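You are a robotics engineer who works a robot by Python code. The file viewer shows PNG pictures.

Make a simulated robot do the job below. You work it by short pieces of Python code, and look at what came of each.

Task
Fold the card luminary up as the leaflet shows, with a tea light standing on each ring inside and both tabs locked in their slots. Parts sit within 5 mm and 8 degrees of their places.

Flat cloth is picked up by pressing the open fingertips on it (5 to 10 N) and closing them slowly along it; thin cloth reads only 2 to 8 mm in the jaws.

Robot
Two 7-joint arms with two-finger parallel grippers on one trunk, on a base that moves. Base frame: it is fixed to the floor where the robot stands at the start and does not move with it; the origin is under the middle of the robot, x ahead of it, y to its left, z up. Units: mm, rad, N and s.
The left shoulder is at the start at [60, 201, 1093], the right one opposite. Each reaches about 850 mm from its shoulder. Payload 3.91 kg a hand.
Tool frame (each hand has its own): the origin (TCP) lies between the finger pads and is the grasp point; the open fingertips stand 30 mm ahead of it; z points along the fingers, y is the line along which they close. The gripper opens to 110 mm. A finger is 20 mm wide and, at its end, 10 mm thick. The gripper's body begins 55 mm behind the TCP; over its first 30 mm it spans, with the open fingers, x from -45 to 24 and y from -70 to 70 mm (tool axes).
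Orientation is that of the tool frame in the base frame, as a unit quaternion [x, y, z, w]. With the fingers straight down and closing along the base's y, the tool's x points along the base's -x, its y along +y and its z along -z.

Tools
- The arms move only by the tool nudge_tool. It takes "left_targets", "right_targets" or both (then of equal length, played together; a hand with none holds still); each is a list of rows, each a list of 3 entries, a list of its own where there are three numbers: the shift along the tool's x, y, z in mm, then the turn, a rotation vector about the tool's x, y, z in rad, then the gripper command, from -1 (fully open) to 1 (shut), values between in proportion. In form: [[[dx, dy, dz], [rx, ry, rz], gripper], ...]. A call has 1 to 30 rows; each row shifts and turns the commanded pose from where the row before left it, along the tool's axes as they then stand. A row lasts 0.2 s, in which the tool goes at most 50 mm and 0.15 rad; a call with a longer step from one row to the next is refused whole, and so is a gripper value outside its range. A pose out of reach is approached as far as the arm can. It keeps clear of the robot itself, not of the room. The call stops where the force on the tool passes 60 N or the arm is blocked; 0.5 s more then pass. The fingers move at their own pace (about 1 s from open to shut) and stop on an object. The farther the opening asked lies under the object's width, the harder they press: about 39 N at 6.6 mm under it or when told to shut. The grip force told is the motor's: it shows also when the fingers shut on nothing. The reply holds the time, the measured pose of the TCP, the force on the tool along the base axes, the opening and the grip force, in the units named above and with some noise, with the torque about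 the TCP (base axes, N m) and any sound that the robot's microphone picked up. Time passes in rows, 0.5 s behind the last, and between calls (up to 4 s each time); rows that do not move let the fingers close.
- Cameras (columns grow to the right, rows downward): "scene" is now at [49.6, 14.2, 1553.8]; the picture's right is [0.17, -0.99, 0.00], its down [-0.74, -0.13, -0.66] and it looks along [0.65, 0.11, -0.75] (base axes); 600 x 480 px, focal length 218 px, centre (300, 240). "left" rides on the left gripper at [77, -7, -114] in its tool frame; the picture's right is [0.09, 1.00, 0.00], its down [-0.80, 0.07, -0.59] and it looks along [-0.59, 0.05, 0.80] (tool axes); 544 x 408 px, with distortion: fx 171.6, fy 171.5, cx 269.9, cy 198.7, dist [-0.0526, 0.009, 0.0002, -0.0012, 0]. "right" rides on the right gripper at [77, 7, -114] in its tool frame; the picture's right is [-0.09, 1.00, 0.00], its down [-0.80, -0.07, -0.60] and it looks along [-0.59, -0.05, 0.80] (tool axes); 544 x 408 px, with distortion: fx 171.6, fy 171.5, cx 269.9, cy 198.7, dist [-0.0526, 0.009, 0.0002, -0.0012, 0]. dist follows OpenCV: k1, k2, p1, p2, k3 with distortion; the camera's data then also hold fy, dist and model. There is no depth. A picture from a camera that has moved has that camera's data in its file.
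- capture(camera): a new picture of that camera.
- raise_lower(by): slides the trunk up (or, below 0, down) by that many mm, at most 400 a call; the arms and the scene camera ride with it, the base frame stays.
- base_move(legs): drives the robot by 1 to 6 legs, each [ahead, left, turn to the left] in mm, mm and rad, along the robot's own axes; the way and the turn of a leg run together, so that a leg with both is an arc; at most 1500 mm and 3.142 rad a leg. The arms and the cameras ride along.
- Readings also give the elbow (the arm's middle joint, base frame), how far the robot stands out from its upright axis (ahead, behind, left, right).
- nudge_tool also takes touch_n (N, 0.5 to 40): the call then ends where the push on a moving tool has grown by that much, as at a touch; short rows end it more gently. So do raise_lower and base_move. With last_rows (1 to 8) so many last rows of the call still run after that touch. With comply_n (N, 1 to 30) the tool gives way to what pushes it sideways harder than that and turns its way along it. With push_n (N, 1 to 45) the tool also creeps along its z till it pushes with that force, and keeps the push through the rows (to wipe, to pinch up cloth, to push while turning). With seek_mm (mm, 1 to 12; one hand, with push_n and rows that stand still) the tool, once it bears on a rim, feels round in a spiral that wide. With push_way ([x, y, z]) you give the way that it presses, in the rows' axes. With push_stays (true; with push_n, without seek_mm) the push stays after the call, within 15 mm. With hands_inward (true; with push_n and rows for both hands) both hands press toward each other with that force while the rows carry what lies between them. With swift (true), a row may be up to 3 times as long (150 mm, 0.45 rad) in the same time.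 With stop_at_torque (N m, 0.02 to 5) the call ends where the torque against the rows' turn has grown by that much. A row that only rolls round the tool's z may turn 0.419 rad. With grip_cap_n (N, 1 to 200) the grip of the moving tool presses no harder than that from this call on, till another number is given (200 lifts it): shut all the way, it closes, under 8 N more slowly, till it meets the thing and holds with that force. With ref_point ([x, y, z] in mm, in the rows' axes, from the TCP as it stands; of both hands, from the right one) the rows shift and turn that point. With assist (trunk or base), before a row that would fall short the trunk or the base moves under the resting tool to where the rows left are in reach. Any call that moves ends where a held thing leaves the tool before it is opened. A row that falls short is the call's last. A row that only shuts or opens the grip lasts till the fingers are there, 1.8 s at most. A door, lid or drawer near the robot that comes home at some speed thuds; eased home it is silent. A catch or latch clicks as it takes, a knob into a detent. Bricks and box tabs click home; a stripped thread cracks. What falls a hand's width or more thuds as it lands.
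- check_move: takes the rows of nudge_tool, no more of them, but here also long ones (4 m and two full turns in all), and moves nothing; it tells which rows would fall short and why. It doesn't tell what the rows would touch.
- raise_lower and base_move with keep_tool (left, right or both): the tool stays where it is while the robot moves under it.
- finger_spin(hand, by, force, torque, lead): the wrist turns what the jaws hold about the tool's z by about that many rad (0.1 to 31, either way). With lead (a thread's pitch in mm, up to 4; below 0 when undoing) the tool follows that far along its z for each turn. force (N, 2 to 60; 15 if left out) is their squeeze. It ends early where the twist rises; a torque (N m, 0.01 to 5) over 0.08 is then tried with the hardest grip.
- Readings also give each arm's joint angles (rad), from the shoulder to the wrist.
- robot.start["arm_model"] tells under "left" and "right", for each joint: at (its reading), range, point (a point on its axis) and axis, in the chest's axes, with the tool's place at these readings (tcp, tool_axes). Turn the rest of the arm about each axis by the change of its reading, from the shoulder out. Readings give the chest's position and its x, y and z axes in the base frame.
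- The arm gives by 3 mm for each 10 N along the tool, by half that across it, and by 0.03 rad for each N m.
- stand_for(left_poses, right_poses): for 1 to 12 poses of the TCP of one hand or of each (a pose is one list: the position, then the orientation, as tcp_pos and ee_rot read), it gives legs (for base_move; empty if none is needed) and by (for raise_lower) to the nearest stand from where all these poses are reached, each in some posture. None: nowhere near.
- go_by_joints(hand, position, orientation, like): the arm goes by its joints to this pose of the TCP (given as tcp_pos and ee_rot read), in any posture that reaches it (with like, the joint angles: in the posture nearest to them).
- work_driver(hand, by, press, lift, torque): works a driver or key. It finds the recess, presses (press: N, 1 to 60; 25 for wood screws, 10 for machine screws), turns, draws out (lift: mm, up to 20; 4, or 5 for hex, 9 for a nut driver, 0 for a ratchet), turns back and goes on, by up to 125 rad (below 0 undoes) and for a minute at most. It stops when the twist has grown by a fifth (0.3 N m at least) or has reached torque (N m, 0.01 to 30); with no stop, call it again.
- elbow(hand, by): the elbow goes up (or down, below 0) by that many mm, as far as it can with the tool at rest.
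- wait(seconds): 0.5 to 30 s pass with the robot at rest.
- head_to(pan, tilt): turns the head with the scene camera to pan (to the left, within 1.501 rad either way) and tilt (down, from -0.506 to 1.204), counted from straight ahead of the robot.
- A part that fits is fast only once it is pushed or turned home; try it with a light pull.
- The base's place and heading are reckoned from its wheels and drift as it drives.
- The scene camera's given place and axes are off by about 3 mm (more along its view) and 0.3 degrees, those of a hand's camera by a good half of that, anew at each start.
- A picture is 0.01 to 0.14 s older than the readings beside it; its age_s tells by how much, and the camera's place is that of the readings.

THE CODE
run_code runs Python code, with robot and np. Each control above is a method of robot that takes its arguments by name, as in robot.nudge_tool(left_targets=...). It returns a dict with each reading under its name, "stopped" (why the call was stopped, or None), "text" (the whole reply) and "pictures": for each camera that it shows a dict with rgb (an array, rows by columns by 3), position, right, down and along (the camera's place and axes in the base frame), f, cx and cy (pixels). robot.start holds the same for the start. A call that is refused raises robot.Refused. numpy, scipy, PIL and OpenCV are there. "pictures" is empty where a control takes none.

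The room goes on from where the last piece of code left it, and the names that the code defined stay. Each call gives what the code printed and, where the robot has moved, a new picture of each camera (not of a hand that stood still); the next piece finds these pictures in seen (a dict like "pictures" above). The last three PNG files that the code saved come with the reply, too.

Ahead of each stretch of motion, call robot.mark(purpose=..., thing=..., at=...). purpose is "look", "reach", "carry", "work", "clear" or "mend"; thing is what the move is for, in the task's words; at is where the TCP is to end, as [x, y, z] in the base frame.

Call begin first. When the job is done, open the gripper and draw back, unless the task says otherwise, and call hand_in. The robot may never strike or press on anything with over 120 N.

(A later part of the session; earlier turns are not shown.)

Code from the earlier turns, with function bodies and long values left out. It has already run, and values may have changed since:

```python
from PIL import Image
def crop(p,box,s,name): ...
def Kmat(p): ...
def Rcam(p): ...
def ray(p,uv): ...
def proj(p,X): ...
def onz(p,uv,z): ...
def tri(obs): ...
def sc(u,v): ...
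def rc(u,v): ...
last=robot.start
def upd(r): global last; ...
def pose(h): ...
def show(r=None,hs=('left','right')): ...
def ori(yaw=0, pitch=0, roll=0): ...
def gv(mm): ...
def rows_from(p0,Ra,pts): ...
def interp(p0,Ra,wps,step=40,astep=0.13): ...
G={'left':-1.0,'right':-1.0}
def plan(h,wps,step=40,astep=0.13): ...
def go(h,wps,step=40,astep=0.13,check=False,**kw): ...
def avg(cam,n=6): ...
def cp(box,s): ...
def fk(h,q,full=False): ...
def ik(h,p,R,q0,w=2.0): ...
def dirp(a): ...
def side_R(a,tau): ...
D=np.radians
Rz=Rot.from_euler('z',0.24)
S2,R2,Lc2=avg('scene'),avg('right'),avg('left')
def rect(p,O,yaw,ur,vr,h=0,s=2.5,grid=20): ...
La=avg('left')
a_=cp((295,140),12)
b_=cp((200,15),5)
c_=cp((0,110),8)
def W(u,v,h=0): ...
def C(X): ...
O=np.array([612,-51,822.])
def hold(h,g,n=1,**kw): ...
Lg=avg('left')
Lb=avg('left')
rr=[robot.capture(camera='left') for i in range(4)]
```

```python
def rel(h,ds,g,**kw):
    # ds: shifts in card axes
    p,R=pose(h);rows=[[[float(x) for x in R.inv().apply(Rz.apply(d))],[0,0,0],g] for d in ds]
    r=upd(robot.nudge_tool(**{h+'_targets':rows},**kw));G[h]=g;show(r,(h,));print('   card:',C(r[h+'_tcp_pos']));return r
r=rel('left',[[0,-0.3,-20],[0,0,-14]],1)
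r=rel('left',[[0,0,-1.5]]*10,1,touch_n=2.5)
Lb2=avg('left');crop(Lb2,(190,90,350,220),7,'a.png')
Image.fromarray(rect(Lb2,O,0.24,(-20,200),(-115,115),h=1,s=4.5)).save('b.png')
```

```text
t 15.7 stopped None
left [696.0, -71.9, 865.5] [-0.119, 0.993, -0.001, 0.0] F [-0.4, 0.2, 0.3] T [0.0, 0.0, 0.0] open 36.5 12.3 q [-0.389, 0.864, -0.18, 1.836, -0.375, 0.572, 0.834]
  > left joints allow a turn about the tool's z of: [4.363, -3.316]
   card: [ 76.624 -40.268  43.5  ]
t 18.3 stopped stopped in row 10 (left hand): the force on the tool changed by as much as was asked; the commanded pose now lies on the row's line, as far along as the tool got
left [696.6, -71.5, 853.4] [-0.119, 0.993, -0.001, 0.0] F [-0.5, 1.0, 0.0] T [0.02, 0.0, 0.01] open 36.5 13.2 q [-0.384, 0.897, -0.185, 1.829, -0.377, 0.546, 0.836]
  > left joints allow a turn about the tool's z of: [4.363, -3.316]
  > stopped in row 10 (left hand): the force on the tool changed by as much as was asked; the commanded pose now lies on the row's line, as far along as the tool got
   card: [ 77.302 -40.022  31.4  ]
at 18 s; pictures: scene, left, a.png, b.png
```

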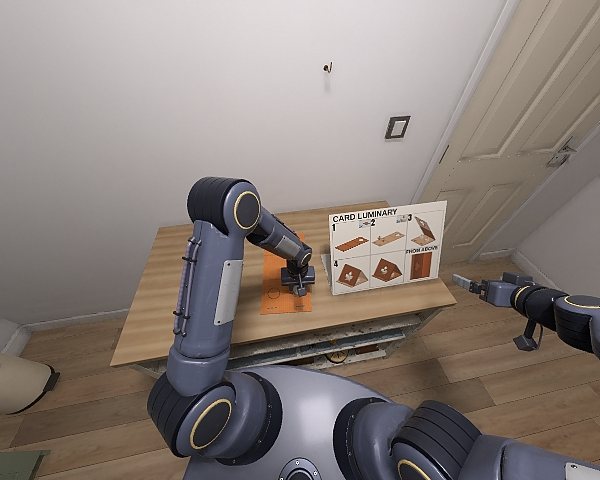

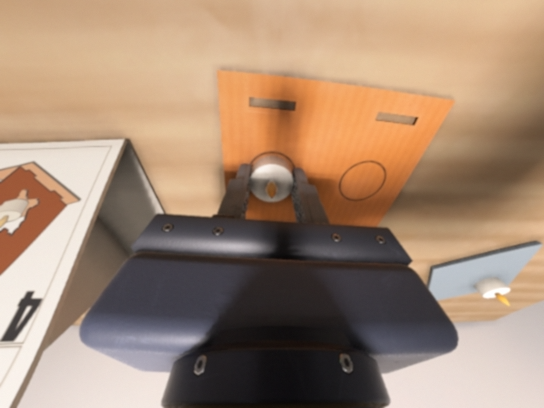

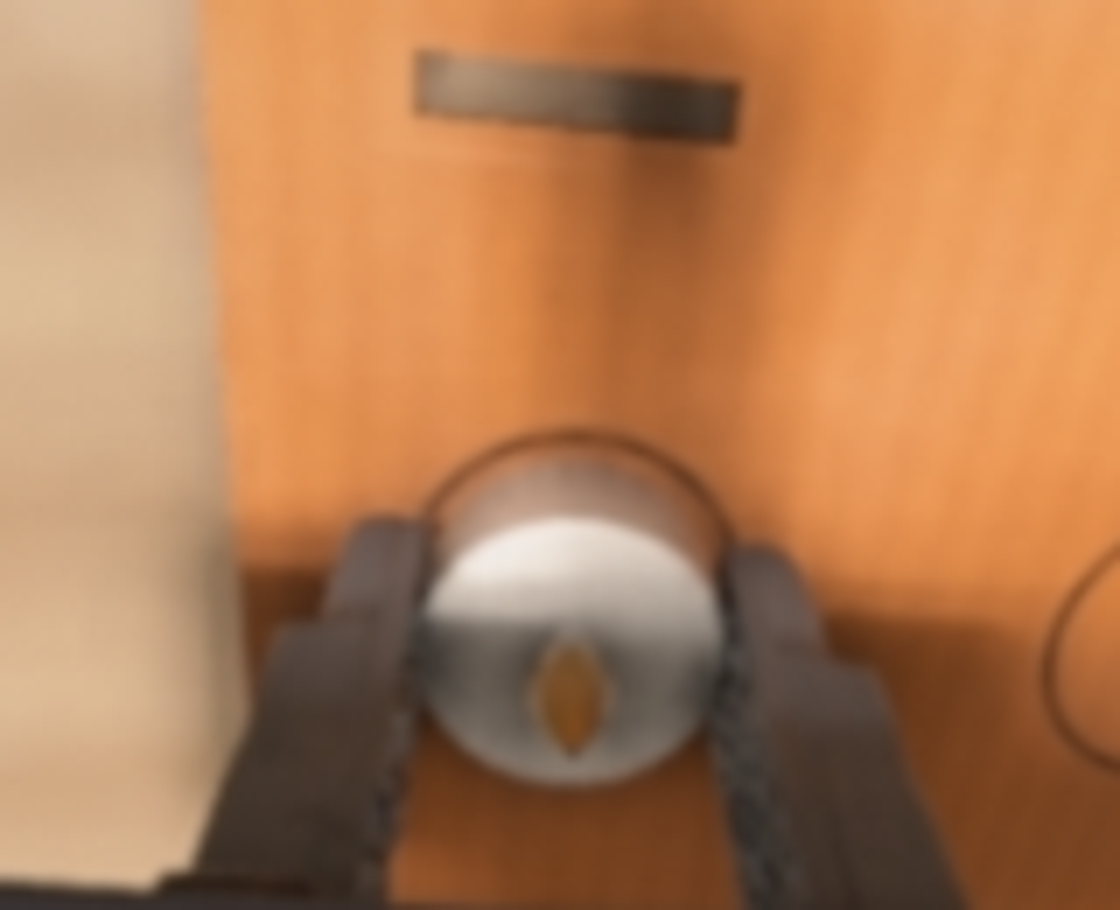

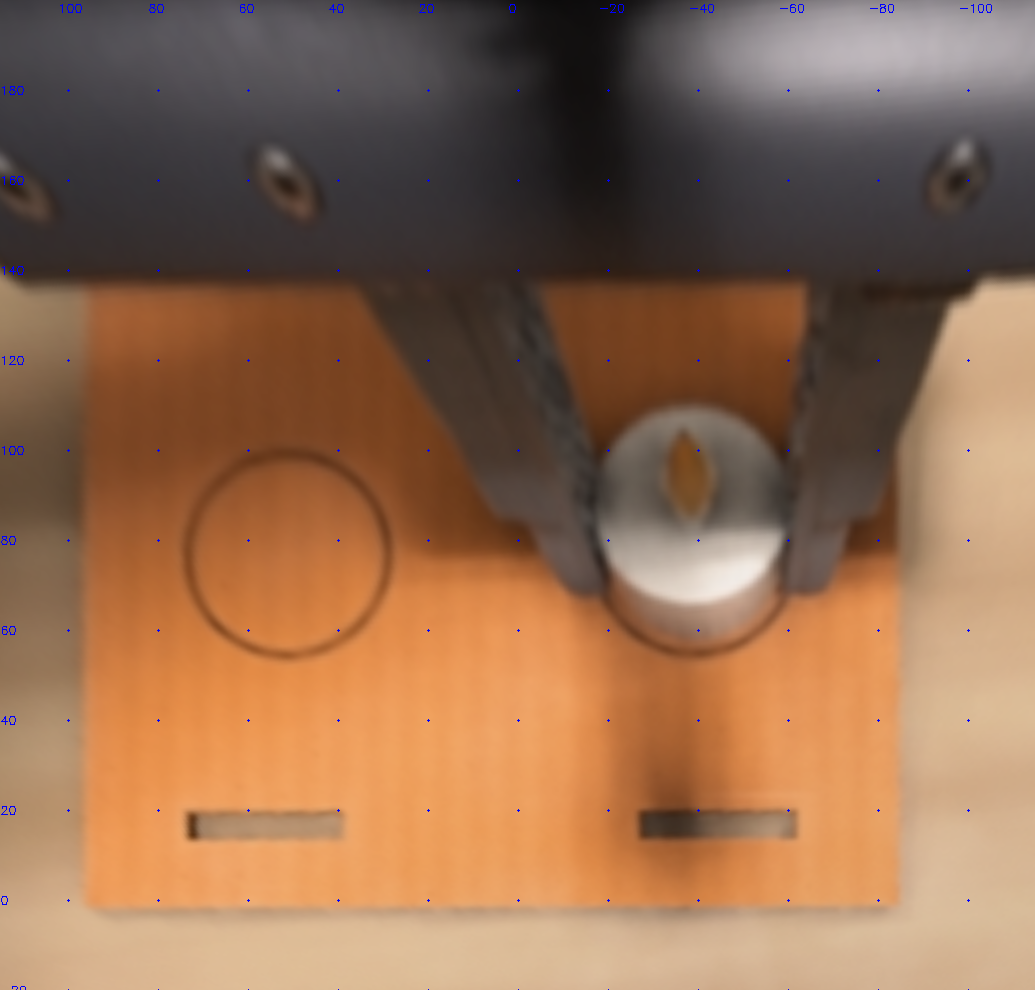

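```python
robot.mark(purpose='clear',thing='tea light',at=list(W(77,-40,85)))
r=hold('left',gv(56),1)
r=rel('left',[[0,0,12],[0,0,20],[0,0,22]],gv(56))
Lc=avg('left')
robot.mark(purpose='reach',thing='second tea light',at=[772.4,363,860])
r=go('left',[(W(100,10,100),ori(0.24),gv(56),30),([768,335,915],ori(0.24),gv(56),46),([772.4,363,898],ori(0.24),gv(56),18)])
Ld=avg('left');crop(Ld,(190,110,350,240),7,'a.png')
Image.fromarray(rect(Lc,O,0.24,(-20,200),(-115,115),h=1,s=4.5)).save('b.png')
Image.fromarray(rect(Ld,np.array([772.4,363,842]),0.24,(-40,40),(-40,40),h=0,s=8,grid=10)).save('c.png')
```

```text
t 19.1 stopped None
left [697.7, -73.8, 851.8] [-0.119, 0.993, 0.0, 0.0] F [-0.5, -0.3, 1.4] T [-0.01, -0.01, 0.01] open 55.5 0.1 q [-0.386, 0.901, -0.183, 1.824, -0.377, 0.55, 0.836]
  > left joints allow a turn about the tool's z of: [4.363, -3.316]
t 20.3 stopped None
left [697.6, -74.7, 905.9] [-0.119, 0.993, 0.0, 0.0] F [-0.5, 0.2, -0.5] T [0.0, 0.01, 0.0] open 55.3 0.2 q [-0.414, 0.77, -0.164, 1.826, -0.353, 0.684, 0.815]
  > left joints allow a turn about the tool's z of: [4.363, -3.316]
   card: [ 77.513 -43.368  83.9  ]
t 23.8 stopped None
left [771.2, 364.9, 900.5] [-0.119, 0.993, -0.001, 0.0] F [0.3, -0.6, -0.2] T [0.0, 0.01, 0.0] open 55.3 0.0 q [0.518, 0.836, -0.127, 1.075, -0.223, 1.045, -0.262]
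  > left joints allow a turn about the tool's z of: [2.967, -3.665]
at 24 s; pictures: scene, left, a.png, b.png, c.png
```

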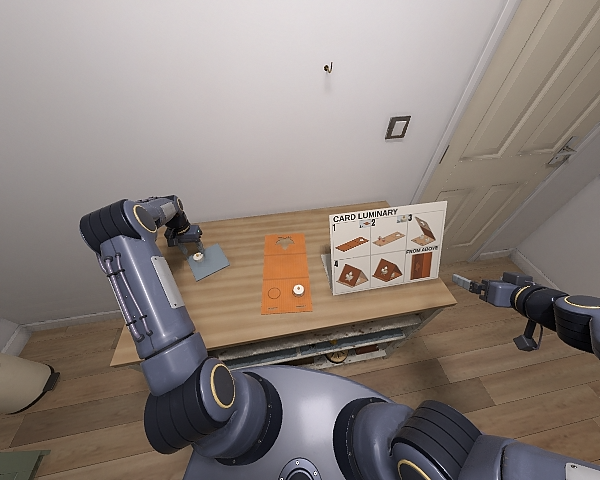

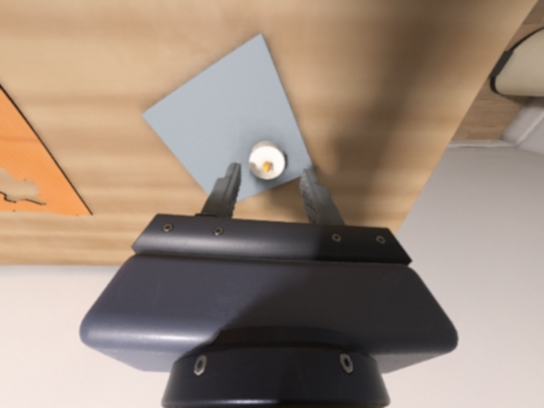

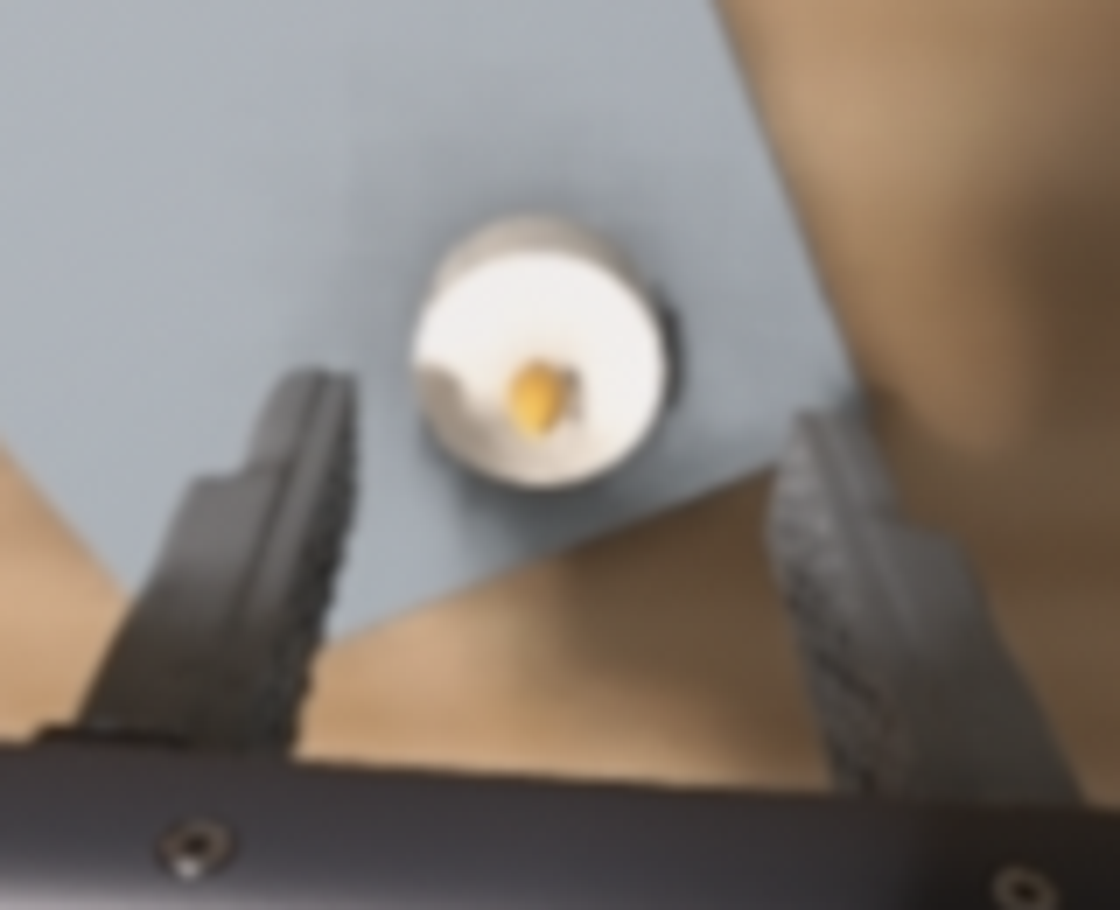

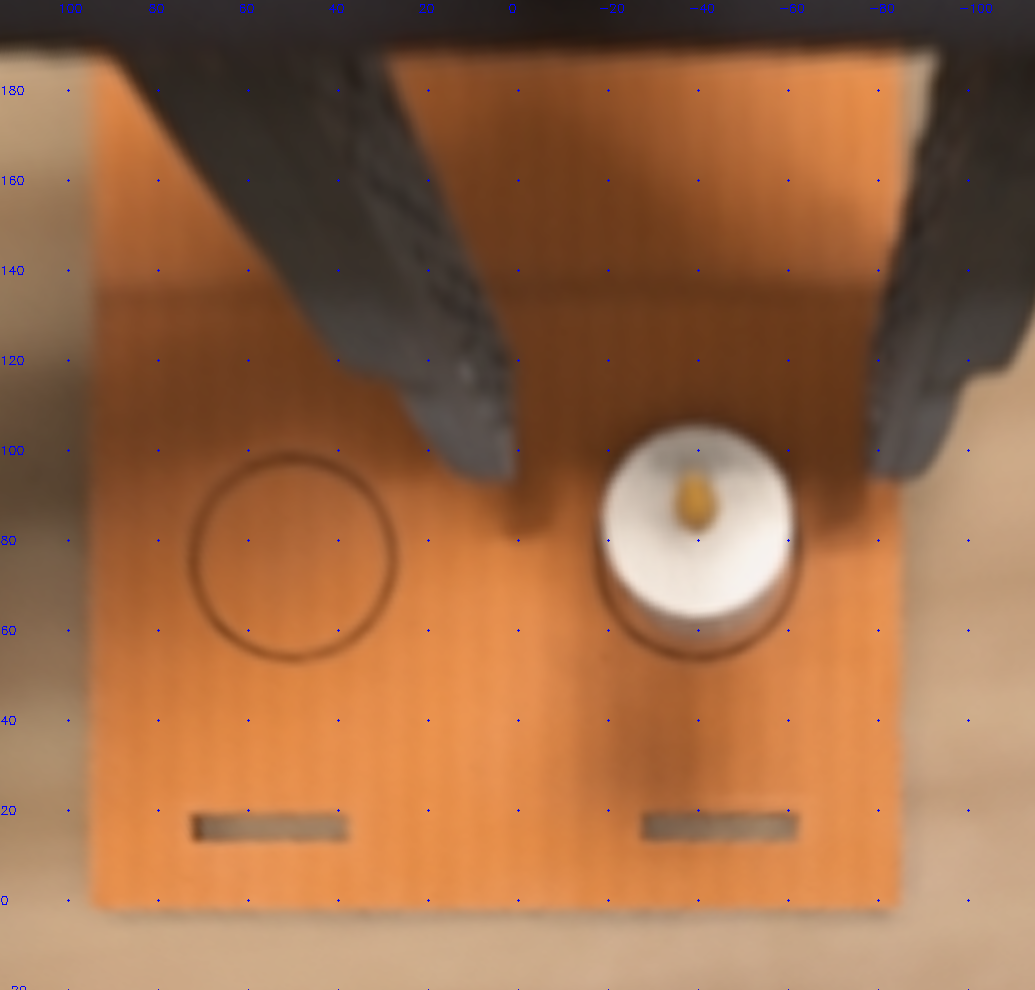

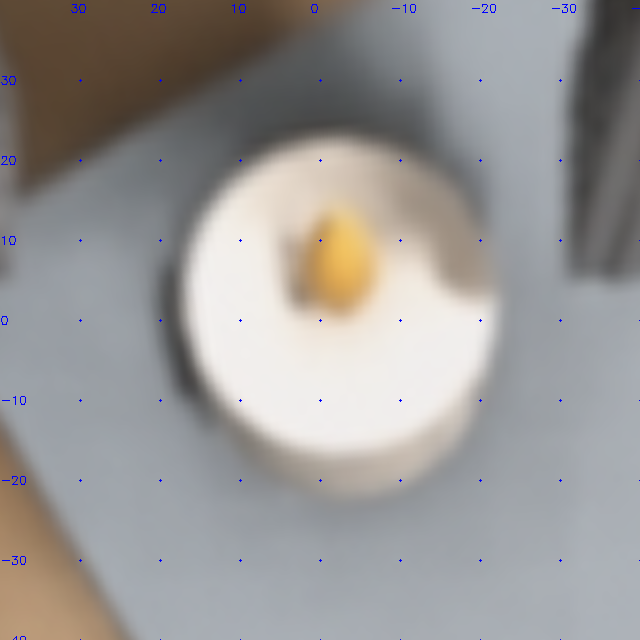

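```python
r=rel('left',[[1.4,-3.2,-18],[0,0,-13],[0,0,-7.5]],gv(56))
r=hold('left',1,1,grip_cap_n=15)
robot.mark(purpose='carry',thing='second tea light',at=list(W(76.5,50.5,32)))
p,_=pose('left')
r=go('left',[(p+[-2,-8,32],ori(0.24),1,18),([760,315,905],ori(0.24),1,45),(W(88,70,72),ori(0.24),1,46),(W(76.5,50.5,55),ori(0.24),1,15)])
Le=avg('left');crop(Le,(190,90,350,220),7,'a.png')
Image.fromarray(rect(Le,O,0.24,(-20,200),(-115,115),h=1,s=4.5)).save('b.png');print(C(r['left_tcp_pos']),C(Le['position']))
```

```text
t 24.9 stopped None
left [773.2, 362.7, 861.4] [-0.12, 0.993, 0.0, -0.001] F [0.3, 0.6, 0.1] T [-0.05, -0.01, -0.02] open 55.3 0.0 q [0.534, 0.908, -0.129, 1.07, -0.222, 0.977, -0.257]
  > left joints allow a turn about the tool's z of: [2.967, -3.665]
   card: [254.917 363.525  39.4  ]
t 26.4 stopped None
left [772.7, 362.5, 861.7] [-0.12, 0.993, 0.0, 0.001] F [0.3, 0.9, 1.2] T [0.01, 0.01, -0.02] open 36.7 12.0 q [0.534, 0.904, -0.129, 1.077, -0.223, 0.972, -0.257]
  > left joints allow a turn about the tool's z of: [2.967, -3.665]
t 29.6 stopped None
left [674.4, 14.0, 874.9] [-0.12, 0.993, 0.0, -0.003] F [0.3, 0.8, 0.4] T [0.01, 0.01, -0.02] open 36.7 12.3 q [-0.248, 0.717, -0.243, 1.969, -0.382, 0.529, 0.639]
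  > left joints allow a turn about the tool's z of: [4.189, -3.665]
[76.062 48.304 52.9  ] [  0.052  43.124 168.5  ]
at 30 s; pictures: scene, left, a.png, b.png
```

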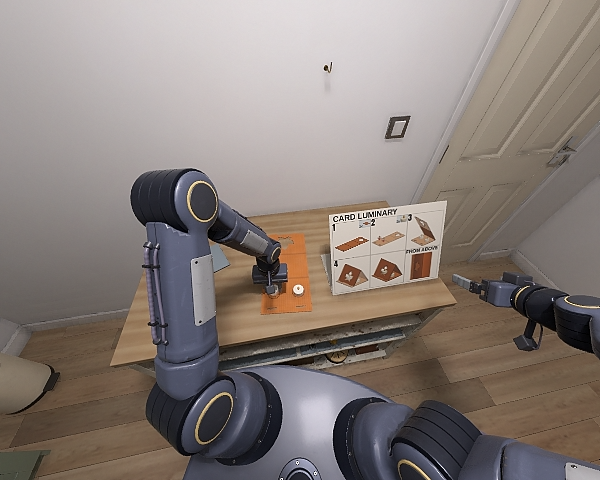

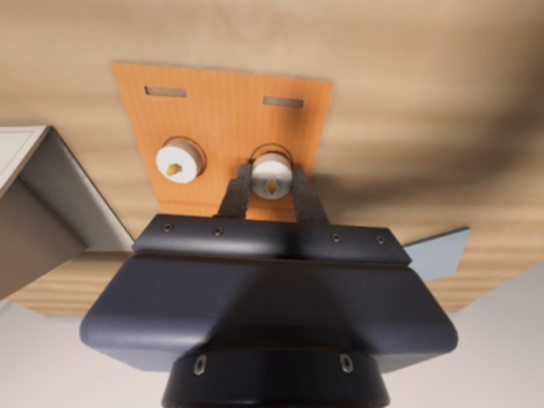

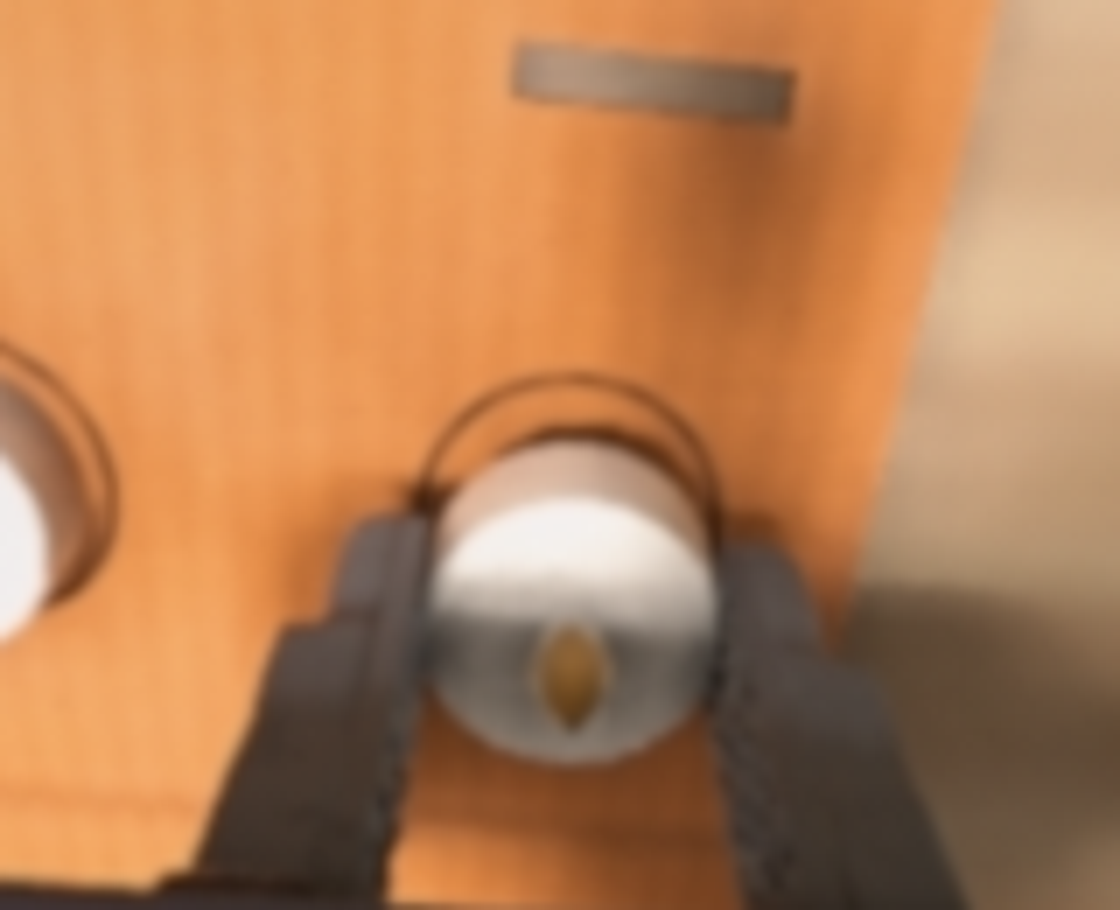

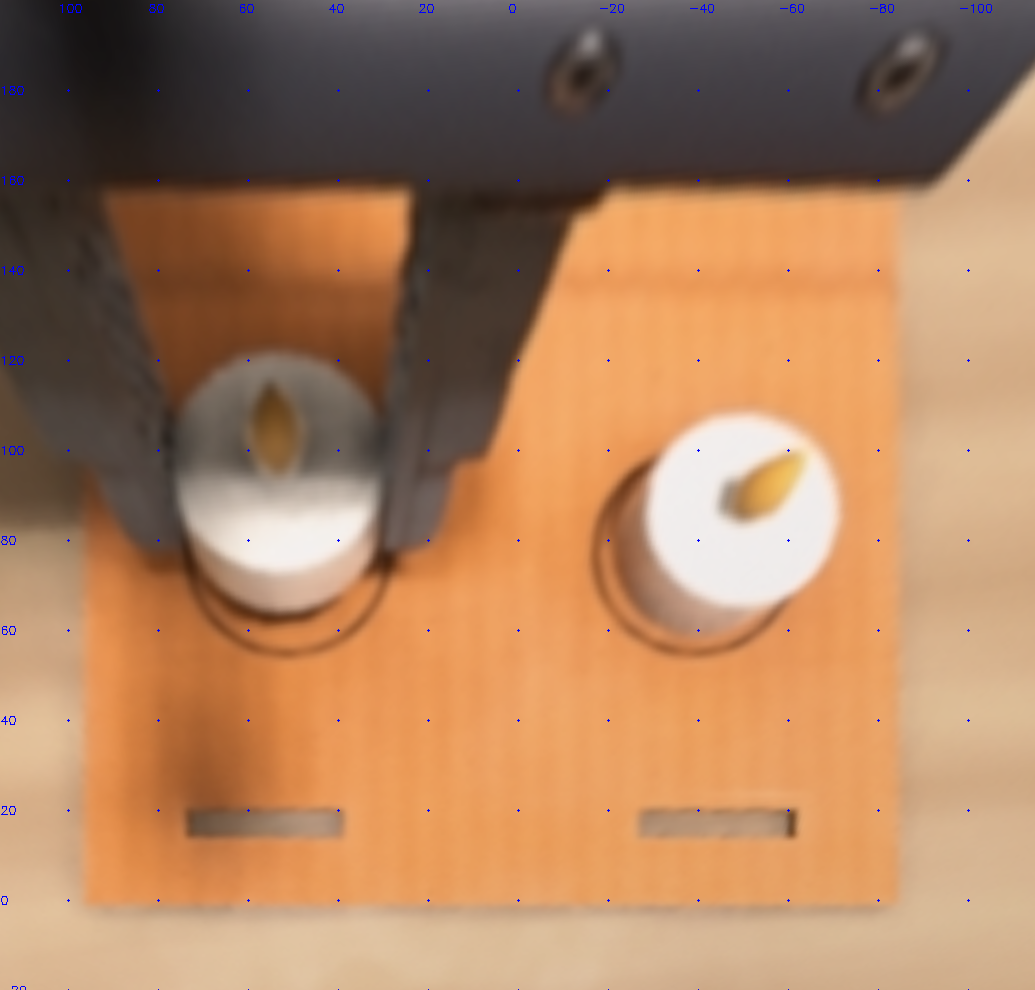

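```python
r=rel('left',[[0,0,-5],[0,0,-5],[0,0,-4]]+[[0,0,-1.5]]*10,1,touch_n=2.5)
Lf=avg('left');print(C(Lf['position']))
Image.fromarray(rect(Lf,O,0.24,(-20,140),(-115,115),h=1,s=4.5)).save('b.png')
```

```text
t 31.8 stopped stopped in row 8 (left hand): the force on the tool changed by as much as was asked; the commanded pose now lies on the row's line, as far along as the tool got
left [675.6, 15.7, 857.4] [-0.12, 0.993, 0.001, -0.003] F [-0.5, 0.5, -0.6] T [-0.02, 0.02, 0.0] open 36.7 12.4 q [-0.237, 0.766, -0.25, 1.963, -0.387, 0.482, 0.642]
  > left joints allow a turn about the tool's z of: [4.189, -3.665]
  > stopped in row 8 (left hand): the force on the tool changed by as much as was asked; the commanded pose now lies on the row's line, as far along as the tool got
   card: [77.632 49.67  35.4  ]
[  0.007  42.517 151.3  ]
at 32 s; pictures: scene, left, b.png
```

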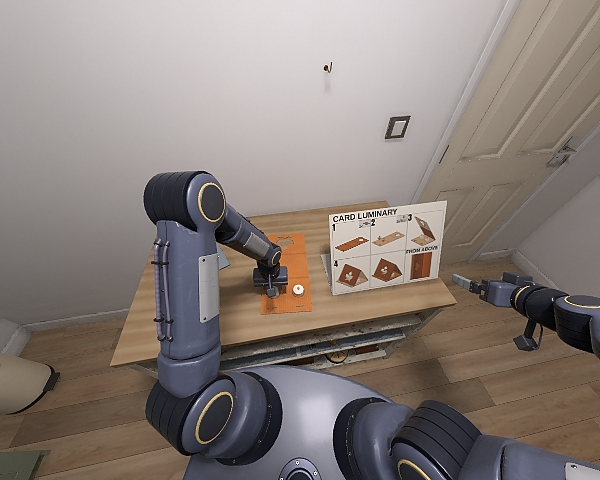

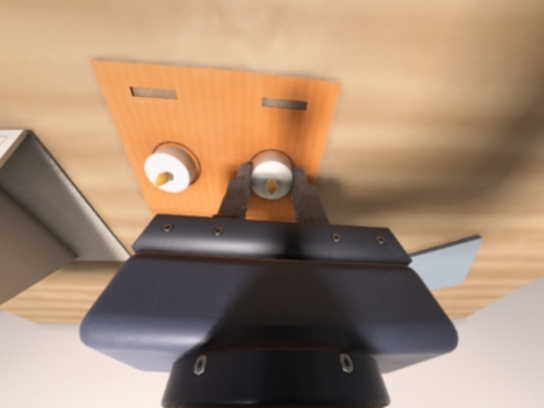

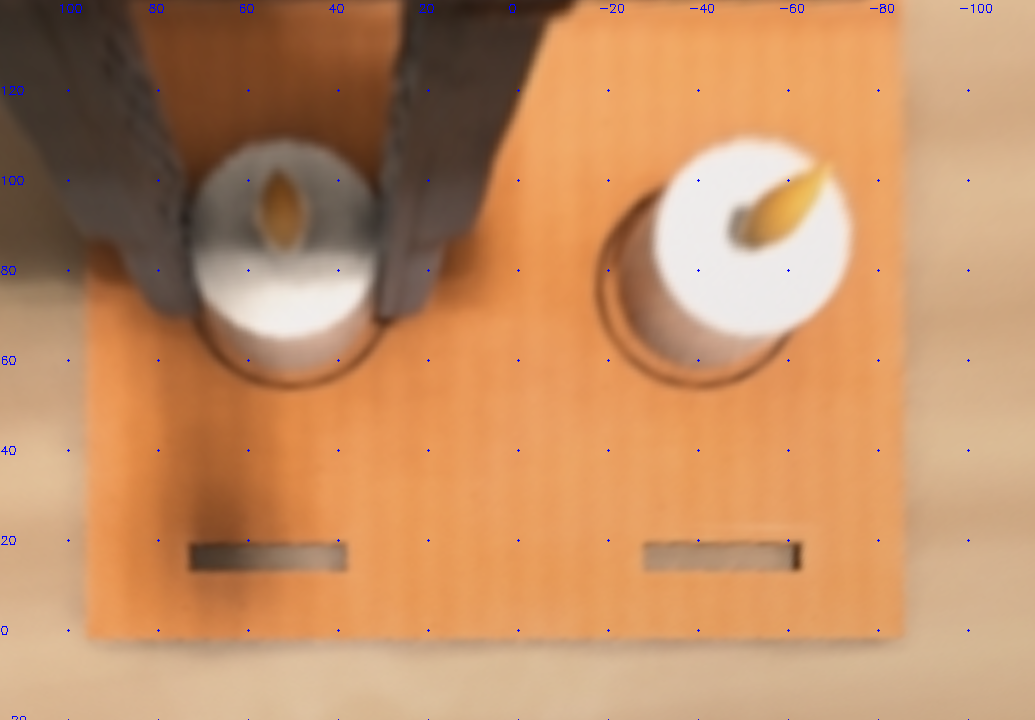

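```python
O=W(-1.8,5.3,2);print(O)
def go2(wl,wr,step=40,astep=0.13,check=False,lagl=0,lagr=0,**kw):
    a=[[[0,0,0],[0,0,0],G['left']]]*lagl+plan('left',wl,step,astep);b=[[[0,0,0],[0,0,0],G['right']]]*lagr+plan('right',wr,step,astep)
    while len(a)<len(b): a.append([[0,0,0],[0,0,0],a[-1][2]])
    while len(b)<len(a): b.append([[0,0,0],[0,0,0],b[-1][2]])
    if check: print(len(a),robot.check_move(left_targets=a,right_targets=b)['text']);return
    r=upd(robot.nudge_tool(left_targets=a,right_targets=b,**kw));G['left']=a[-1][2];G['right']=b[-1][2];show(r);return r
robot.mark(purpose='clear',thing='second tea light',at=list(W(78.5,45,80)))
r=hold('left',gv(56),1)
p,_=pose('left')
Rh=ori(0.24,D(50))
wl=[(p+[0,0,18],ori(0.24),gv(56),18),(p+[2,0,46],ori(0.24),gv(56),30),(W(115,46,90),ori(0.24),gv(91)),(W(290,52,72),ori(0.24),gv(91),30),(W(311,52.5,50),ori(0.24),gv(91),12)]
wr=[(W(-25,-60,85),Rh,-1,46),(W(-9,0,42),Rh,-1,26)]
go2(wl,wr,check=True)
```

```text
[608.992 -46.28  824.   ]
t 32.3 stopped None
left [675.3, 16.1, 856.9] [-0.12, 0.993, 0.001, -0.003] F [-0.2, 1.0, -0.3] T [0.06, 0.0, 0.01] open 56.2 0.0 q [-0.236, 0.768, -0.251, 1.963, -0.387, 0.48, 0.642]
  > left joints allow a turn about the tool's z of: [4.189, -3.665]
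14 right hand would fall short: row 11 (row 11: the arm would meet the robot's body; short by 25.0 mm and 0.0 rad; the last pose is in reach with the trunk moved by -100.0 mm; with assist the robot looks for a place from which the rows are in reach)
at 32 s; pictures: scene, left
```

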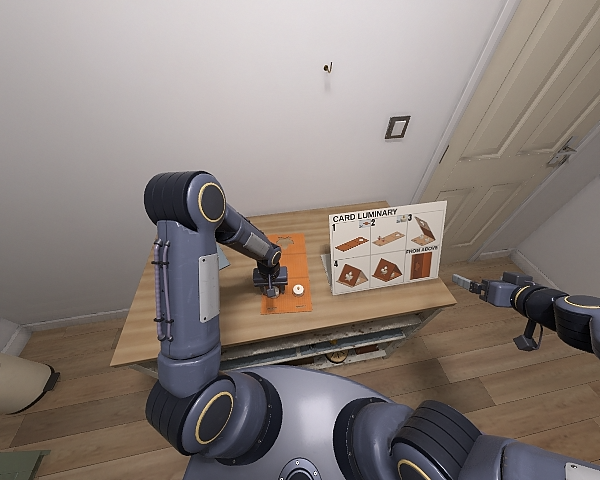

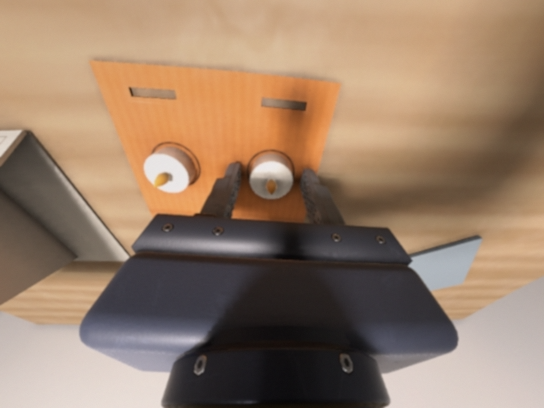

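```python
def liptcp(t,uc=7.5,v=0,h=0):
    R=ori(0.24,D(t));return W(uc,v,h)-R.apply([10,0,30]),R
for t in (45,40,35,30):
    p_,R_=liptcp(t)
    print(t);go2(wl,[(p_+Rz.apply([-5,-60,55]),R_,-1,46),(p_,R_,-1,26)],check=True)
```

```text
45
15 every row is in reach
40
15 every row is in reach
35
15 every row is in reach
30
15 every row is in reach
at 32 s; pictures: scene
```

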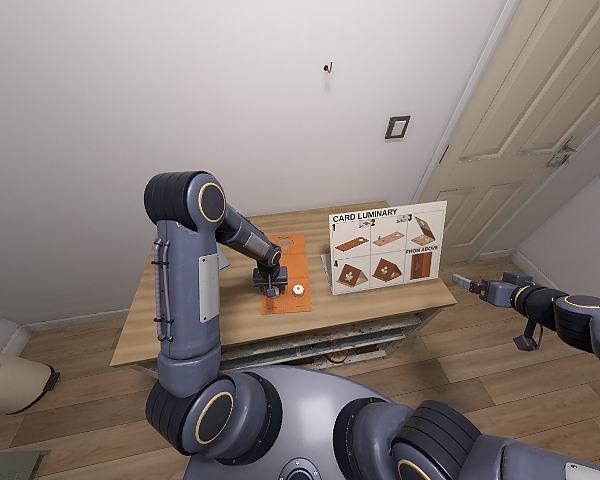

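```python
p_,Rh=liptcp(45,7)
robot.mark(purpose='reach',thing='card luminary: window panel (left hand) and front lip (right hand)',at=list(W(311,52.5,27)))
r=go2(wl,[(p_+Rz.apply([-5,-60,62]),Rh,-1,46),(p_+[0,0,16],Rh,-1,26)])
print(r['left_elbow'],r['right_elbow'])
Lh,Rg=avg('left'),avg('right')
print(C(r['left_tcp_pos']),C(r['right_tcp_pos']),C(p_))
Image.fromarray(rect(Lh,O,0.24,(200,395),(-115,125),h=0,s=4.5,grid=10)).save('a.png')
Image.fromarray(rect(Rg,O,0.24,(-30,150),(-115,115),h=0,s=4.5,grid=10)).save('b.png')
```

```text
t 37.2 stopped None
left [898.1, 79.0, 876.3] [-0.121, 0.993, 0.001, 0.001] F [-0.6, 0.5, 0.1] T [-0.03, 0.01, -0.01] open 91.5 0.1 q [0.005, 1.126, -0.138, 0.929, -0.258, 1.075, 0.297]
right [601.8, -47.7, 869.8] [-0.111, 0.917, 0.044, 0.38] F [0.1, -0.9, 0.2] T [-0.03, 0.01, -0.01] open 110.1 0.1 q [-1.588, 1.302, -0.579, 2.1, 0.754, -0.311, 0.312]
  > left joints allow a turn about the tool's z of: [3.491, -3.142]
  > right joints allow a turn about the tool's z of: [0.175, -0.175]
[618.8, 91.3, 1229.7] [308.7, -86.3, 1288.6]
[310.601  52.967  52.3  ] [-7.323  0.33  45.8  ] [-7.142  0.    28.284]
at 37 s; pictures: scene, right, left, a.png, b.png
```

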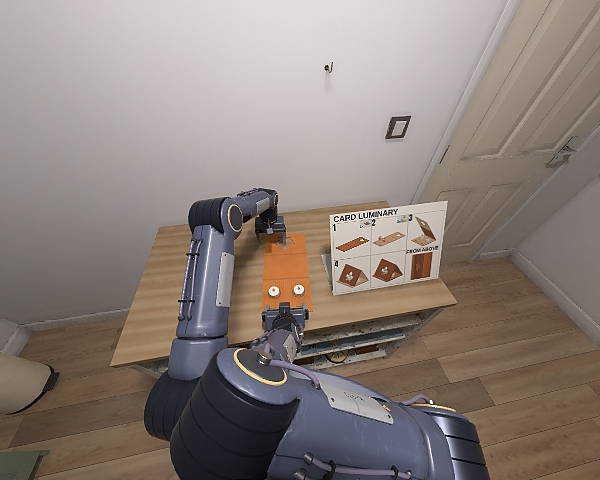

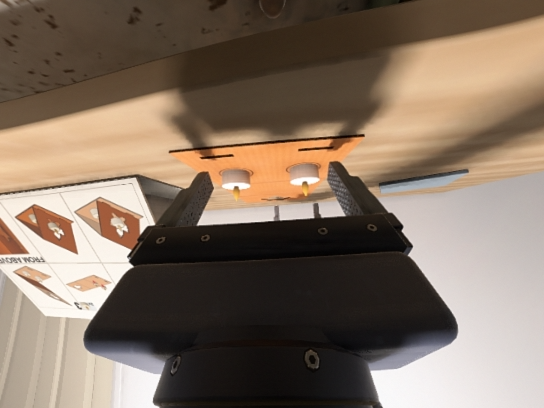

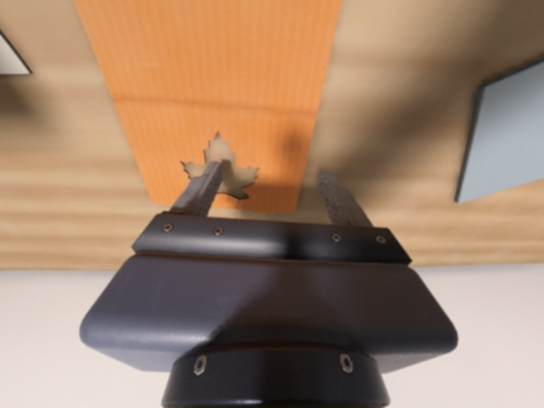

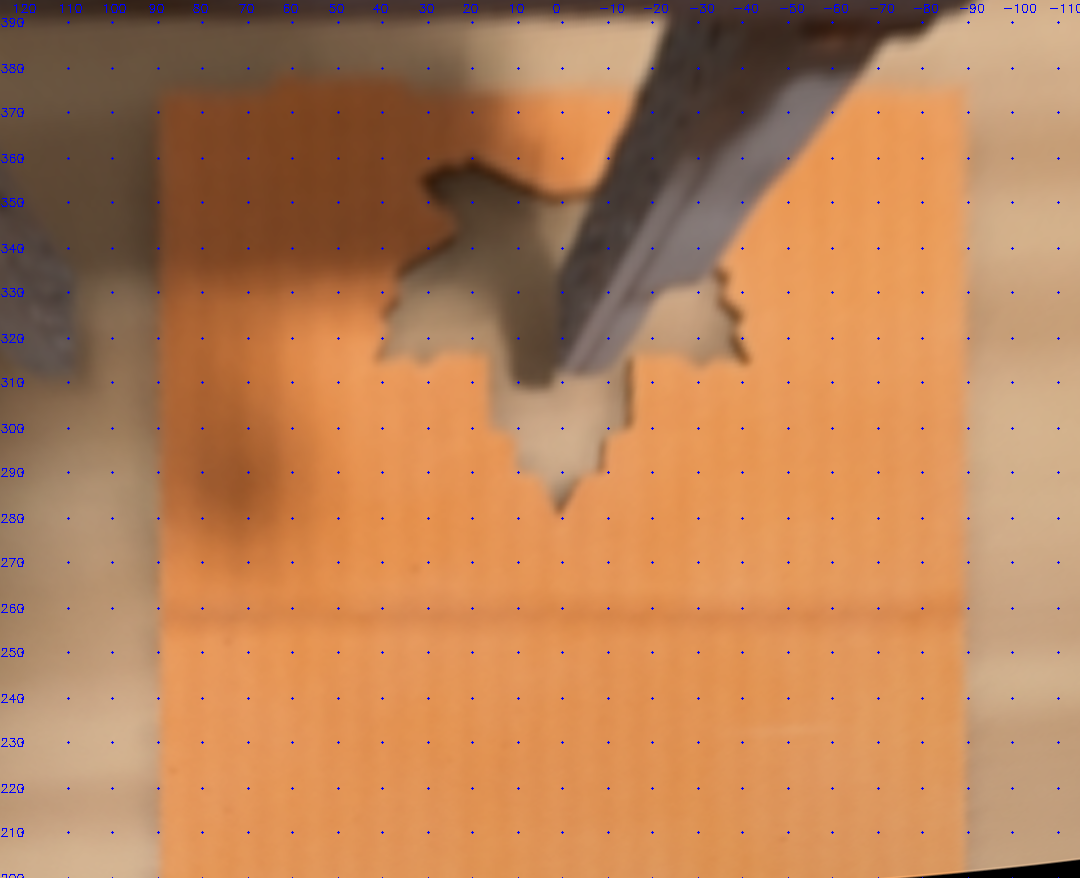

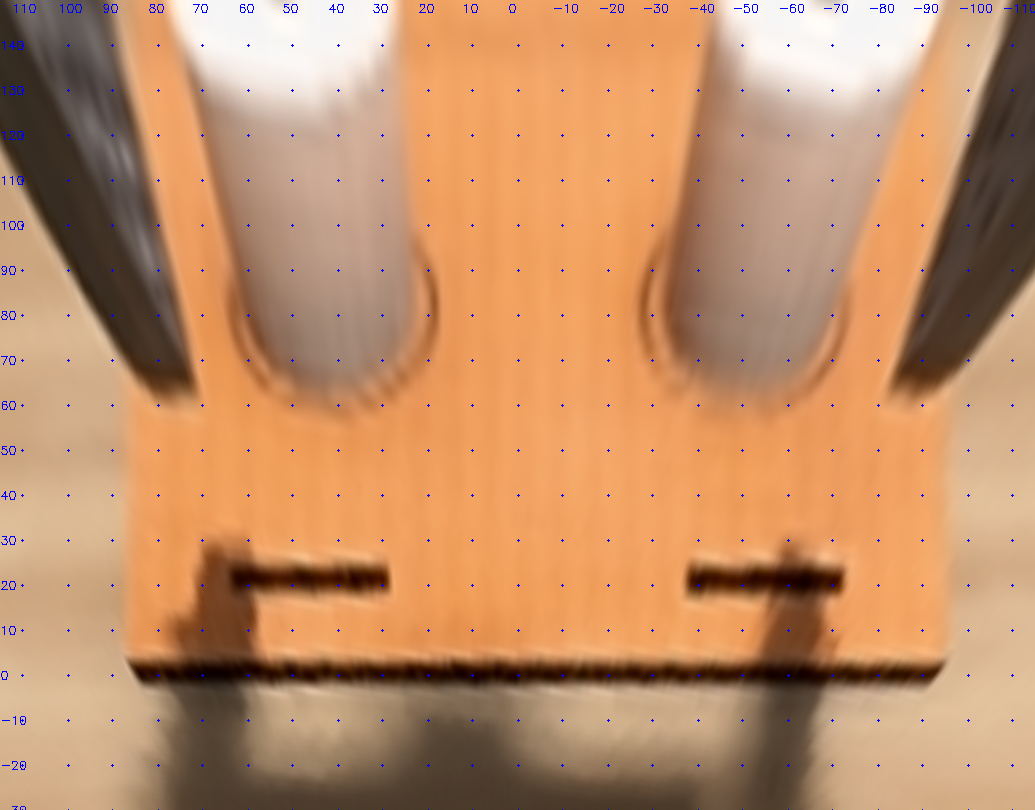

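```python
L1,L2,L3=138,120,119
def pinch_pose(a,b,d=53.5,v=53,hh=27.5):
    p=np.array([L1,v,0])+L2*dirp(D(a))+d*dirp(D(a+b))+hh*dirp(D(a+b+90))
    return W(*p),ori(0.24,D(a+b))
w=[pinch_pose(a,0)+(gv(91),) for a in range(0,91,5)]
go('left',w,check=True)
def side_pose(a,b,d=28,v=100,tau=18,n=0):
    # d: along the panel from crease 2 of the TCP; n: offset along the inner normal
    p=np.array([L1,v,0])+L2*dirp(D(a))+d*dirp(D(a+b))+n*dirp(D(a+b+90))
    return W(*p),Rz*side_R(D(a+b),D(tau))
def chk(h,pts):
    p0,Ra=pose(h);rows=rows_from(p0,Ra,pts);print(len(rows),robot.check_move(**{h+'_targets':rows})['text'])
pts=[pinch_pose(a,0)+(0,) for a in (0,20,40,60,70)]+[pinch_pose(70,0,v=110,hh=50)+(0,)]
Ra,Rb=pts[-1][1],side_pose(60,0)[1];print((Ra.inv()*Rb).as_rotvec(),(Ra.inv()*Rb).magnitude())
q=np.array(last['left_joint angles']);ch=np.array(last['chest position'])
for p,R,g in pts:
    q,e=ik('left',p-ch,R,q);print(q,e,fk('left',q,1)[2][3]+ch)
```

```text
19 left hand would fall short: row 19 (row 19: the arm would meet the other arm; short by 15.0 mm and 0.087 rad; the last pose is in reach with the trunk moved by -50.0 mm; with assist the robot looks for a place from which the rows are in reach)
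[-0.14  -1.948  2.003] 2.7977724370666497
[ 0.028  1.182 -0.137  0.901 -0.257  1.05   0.289] 0.0014907960289893933 [ 628.727   92.503 1211.807]
[-0.157  0.897 -0.3    1.408 -0.362  0.53   0.471] 0.030526307884173726 [ 576.82    74.065 1306.607]
[-0.6    0.838 -0.789  1.823 -0.247 -0.015  0.567] 0.03654725876050542 [ 523.297  -15.351 1355.186]
[-0.92   0.978 -1.06   2.17   0.073 -0.558  0.505] 0.022877225131032235 [ 485.75  -104.239 1347.969]
[-0.995  1.091 -1.066  2.308  0.238 -0.837  0.522] 0.011026131181782365 [ 479.331 -142.301 1326.716]
[-0.88   0.986 -1.137  2.434  0.039 -1.003  0.538] 0.012083329835304826 [ 495.621  -99.634 1343.739]
at 37 s; pictures: scene
```

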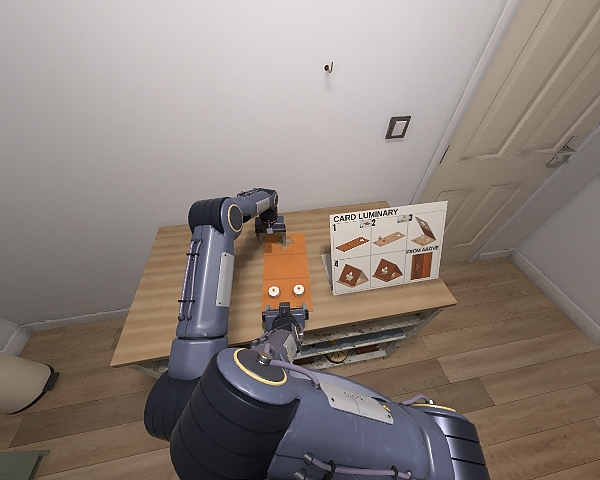

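```python
robot.mark(purpose='work',thing='front lip of the card luminary: hold it down',at=list(p_))
r=rel('right',[[0.3,-1,-6],[0,0,-5]]+[[0,0,-1.5]]*10,-1,touch_n=3)
pw=[float(x) for x in pose('right')[1].inv().apply([0,0,-1])]
r=hold('right',-1,6,push_n=18,push_way=pw,push_stays=True);print(C(r['right_tcp_pos']))
robot.mark(purpose='reach',thing='window panel of the card luminary',at=list(W(311.5,53,27)))
r=rel('left',[[0.9,0,-5],[0,0,-5],[0,0,-5],[0,0,-3]]+[[0,0,-1.2]]*12,gv(91),touch_n=5)
Li,Ri=avg('left'),avg('right')
print(C(Li['position']),C(Ri['position']))
crop(Li,(170,110,370,230),6,'a.png')
def flip(p,box,s,name):
    im=Image.fromarray(p['rgb']).crop(box).rotate(180);im.resize((int(im.width*s),int(im.height*s)),Image.BICUBIC).save(name)
flip(Ri,(150,135,390,235),6,'b.png')
```

```text
t 39.5 stopped stopped in row 9 (right hand): the force on the tool changed by as much as was asked; the commanded pose now lies on the row's line, as far along as the tool got
right [602.7, -48.1, 851.8] [-0.111, 0.917, 0.044, 0.38] F [0.5, 0.3, -0.3] T [-0.01, 0.01, -0.02] open 110.1 0.0 q [-1.55, 1.346, -0.543, 2.084, 0.742, -0.36, 0.332]
  > right joints allow a turn about the tool's z of: [4.538, -0.349]
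  > stopped in row 9 (right hand): the force on the tool changed by as much as was asked; the commanded pose now lies on the row's line, as far along as the tool got
   card: [-6.544 -0.272 27.8  ]
t 40.8 stopped None
right [603.0, -46.0, 850.4] [-0.11, 0.914, 0.046, 0.388] F [0.3, -1.1, 17.8] T [0.04, -0.25, -0.03] open 110.1 0.1 q [-1.552, 1.358, -0.538, 2.08, 0.747, -0.38, 0.339]
  > right joints allow a turn about the tool's z of: [4.538, -0.524]
[-5.754  1.696 26.4  ]
t 44.2 stopped stopped in row 14 (left hand): the force on the tool changed by as much as was asked; the commanded pose now lies on the row's line, as far along as the tool got
left [898.4, 78.5, 849.3] [-0.121, 0.993, 0.001, 0.001] F [0.0, 0.1, 0.3] T [0.02, 0.02, -0.03] open 91.5 0.0 q [0.021, 1.176, -0.14, 0.911, -0.258, 1.04, 0.295]
  > left joints allow a turn about the tool's z of: [3.491, -3.142]
  > stopped in row 14 (left hand): the force on the tool changed by as much as was asked; the commanded pose now lies on the row's line, as far along as the tool got
   card: [310.774  52.41   25.3  ]
[234.256  46.839 140.5  ] [-140.731    7.548   50.2  ]
at 44 s; pictures: scene, right, left, a.png, b.png
```

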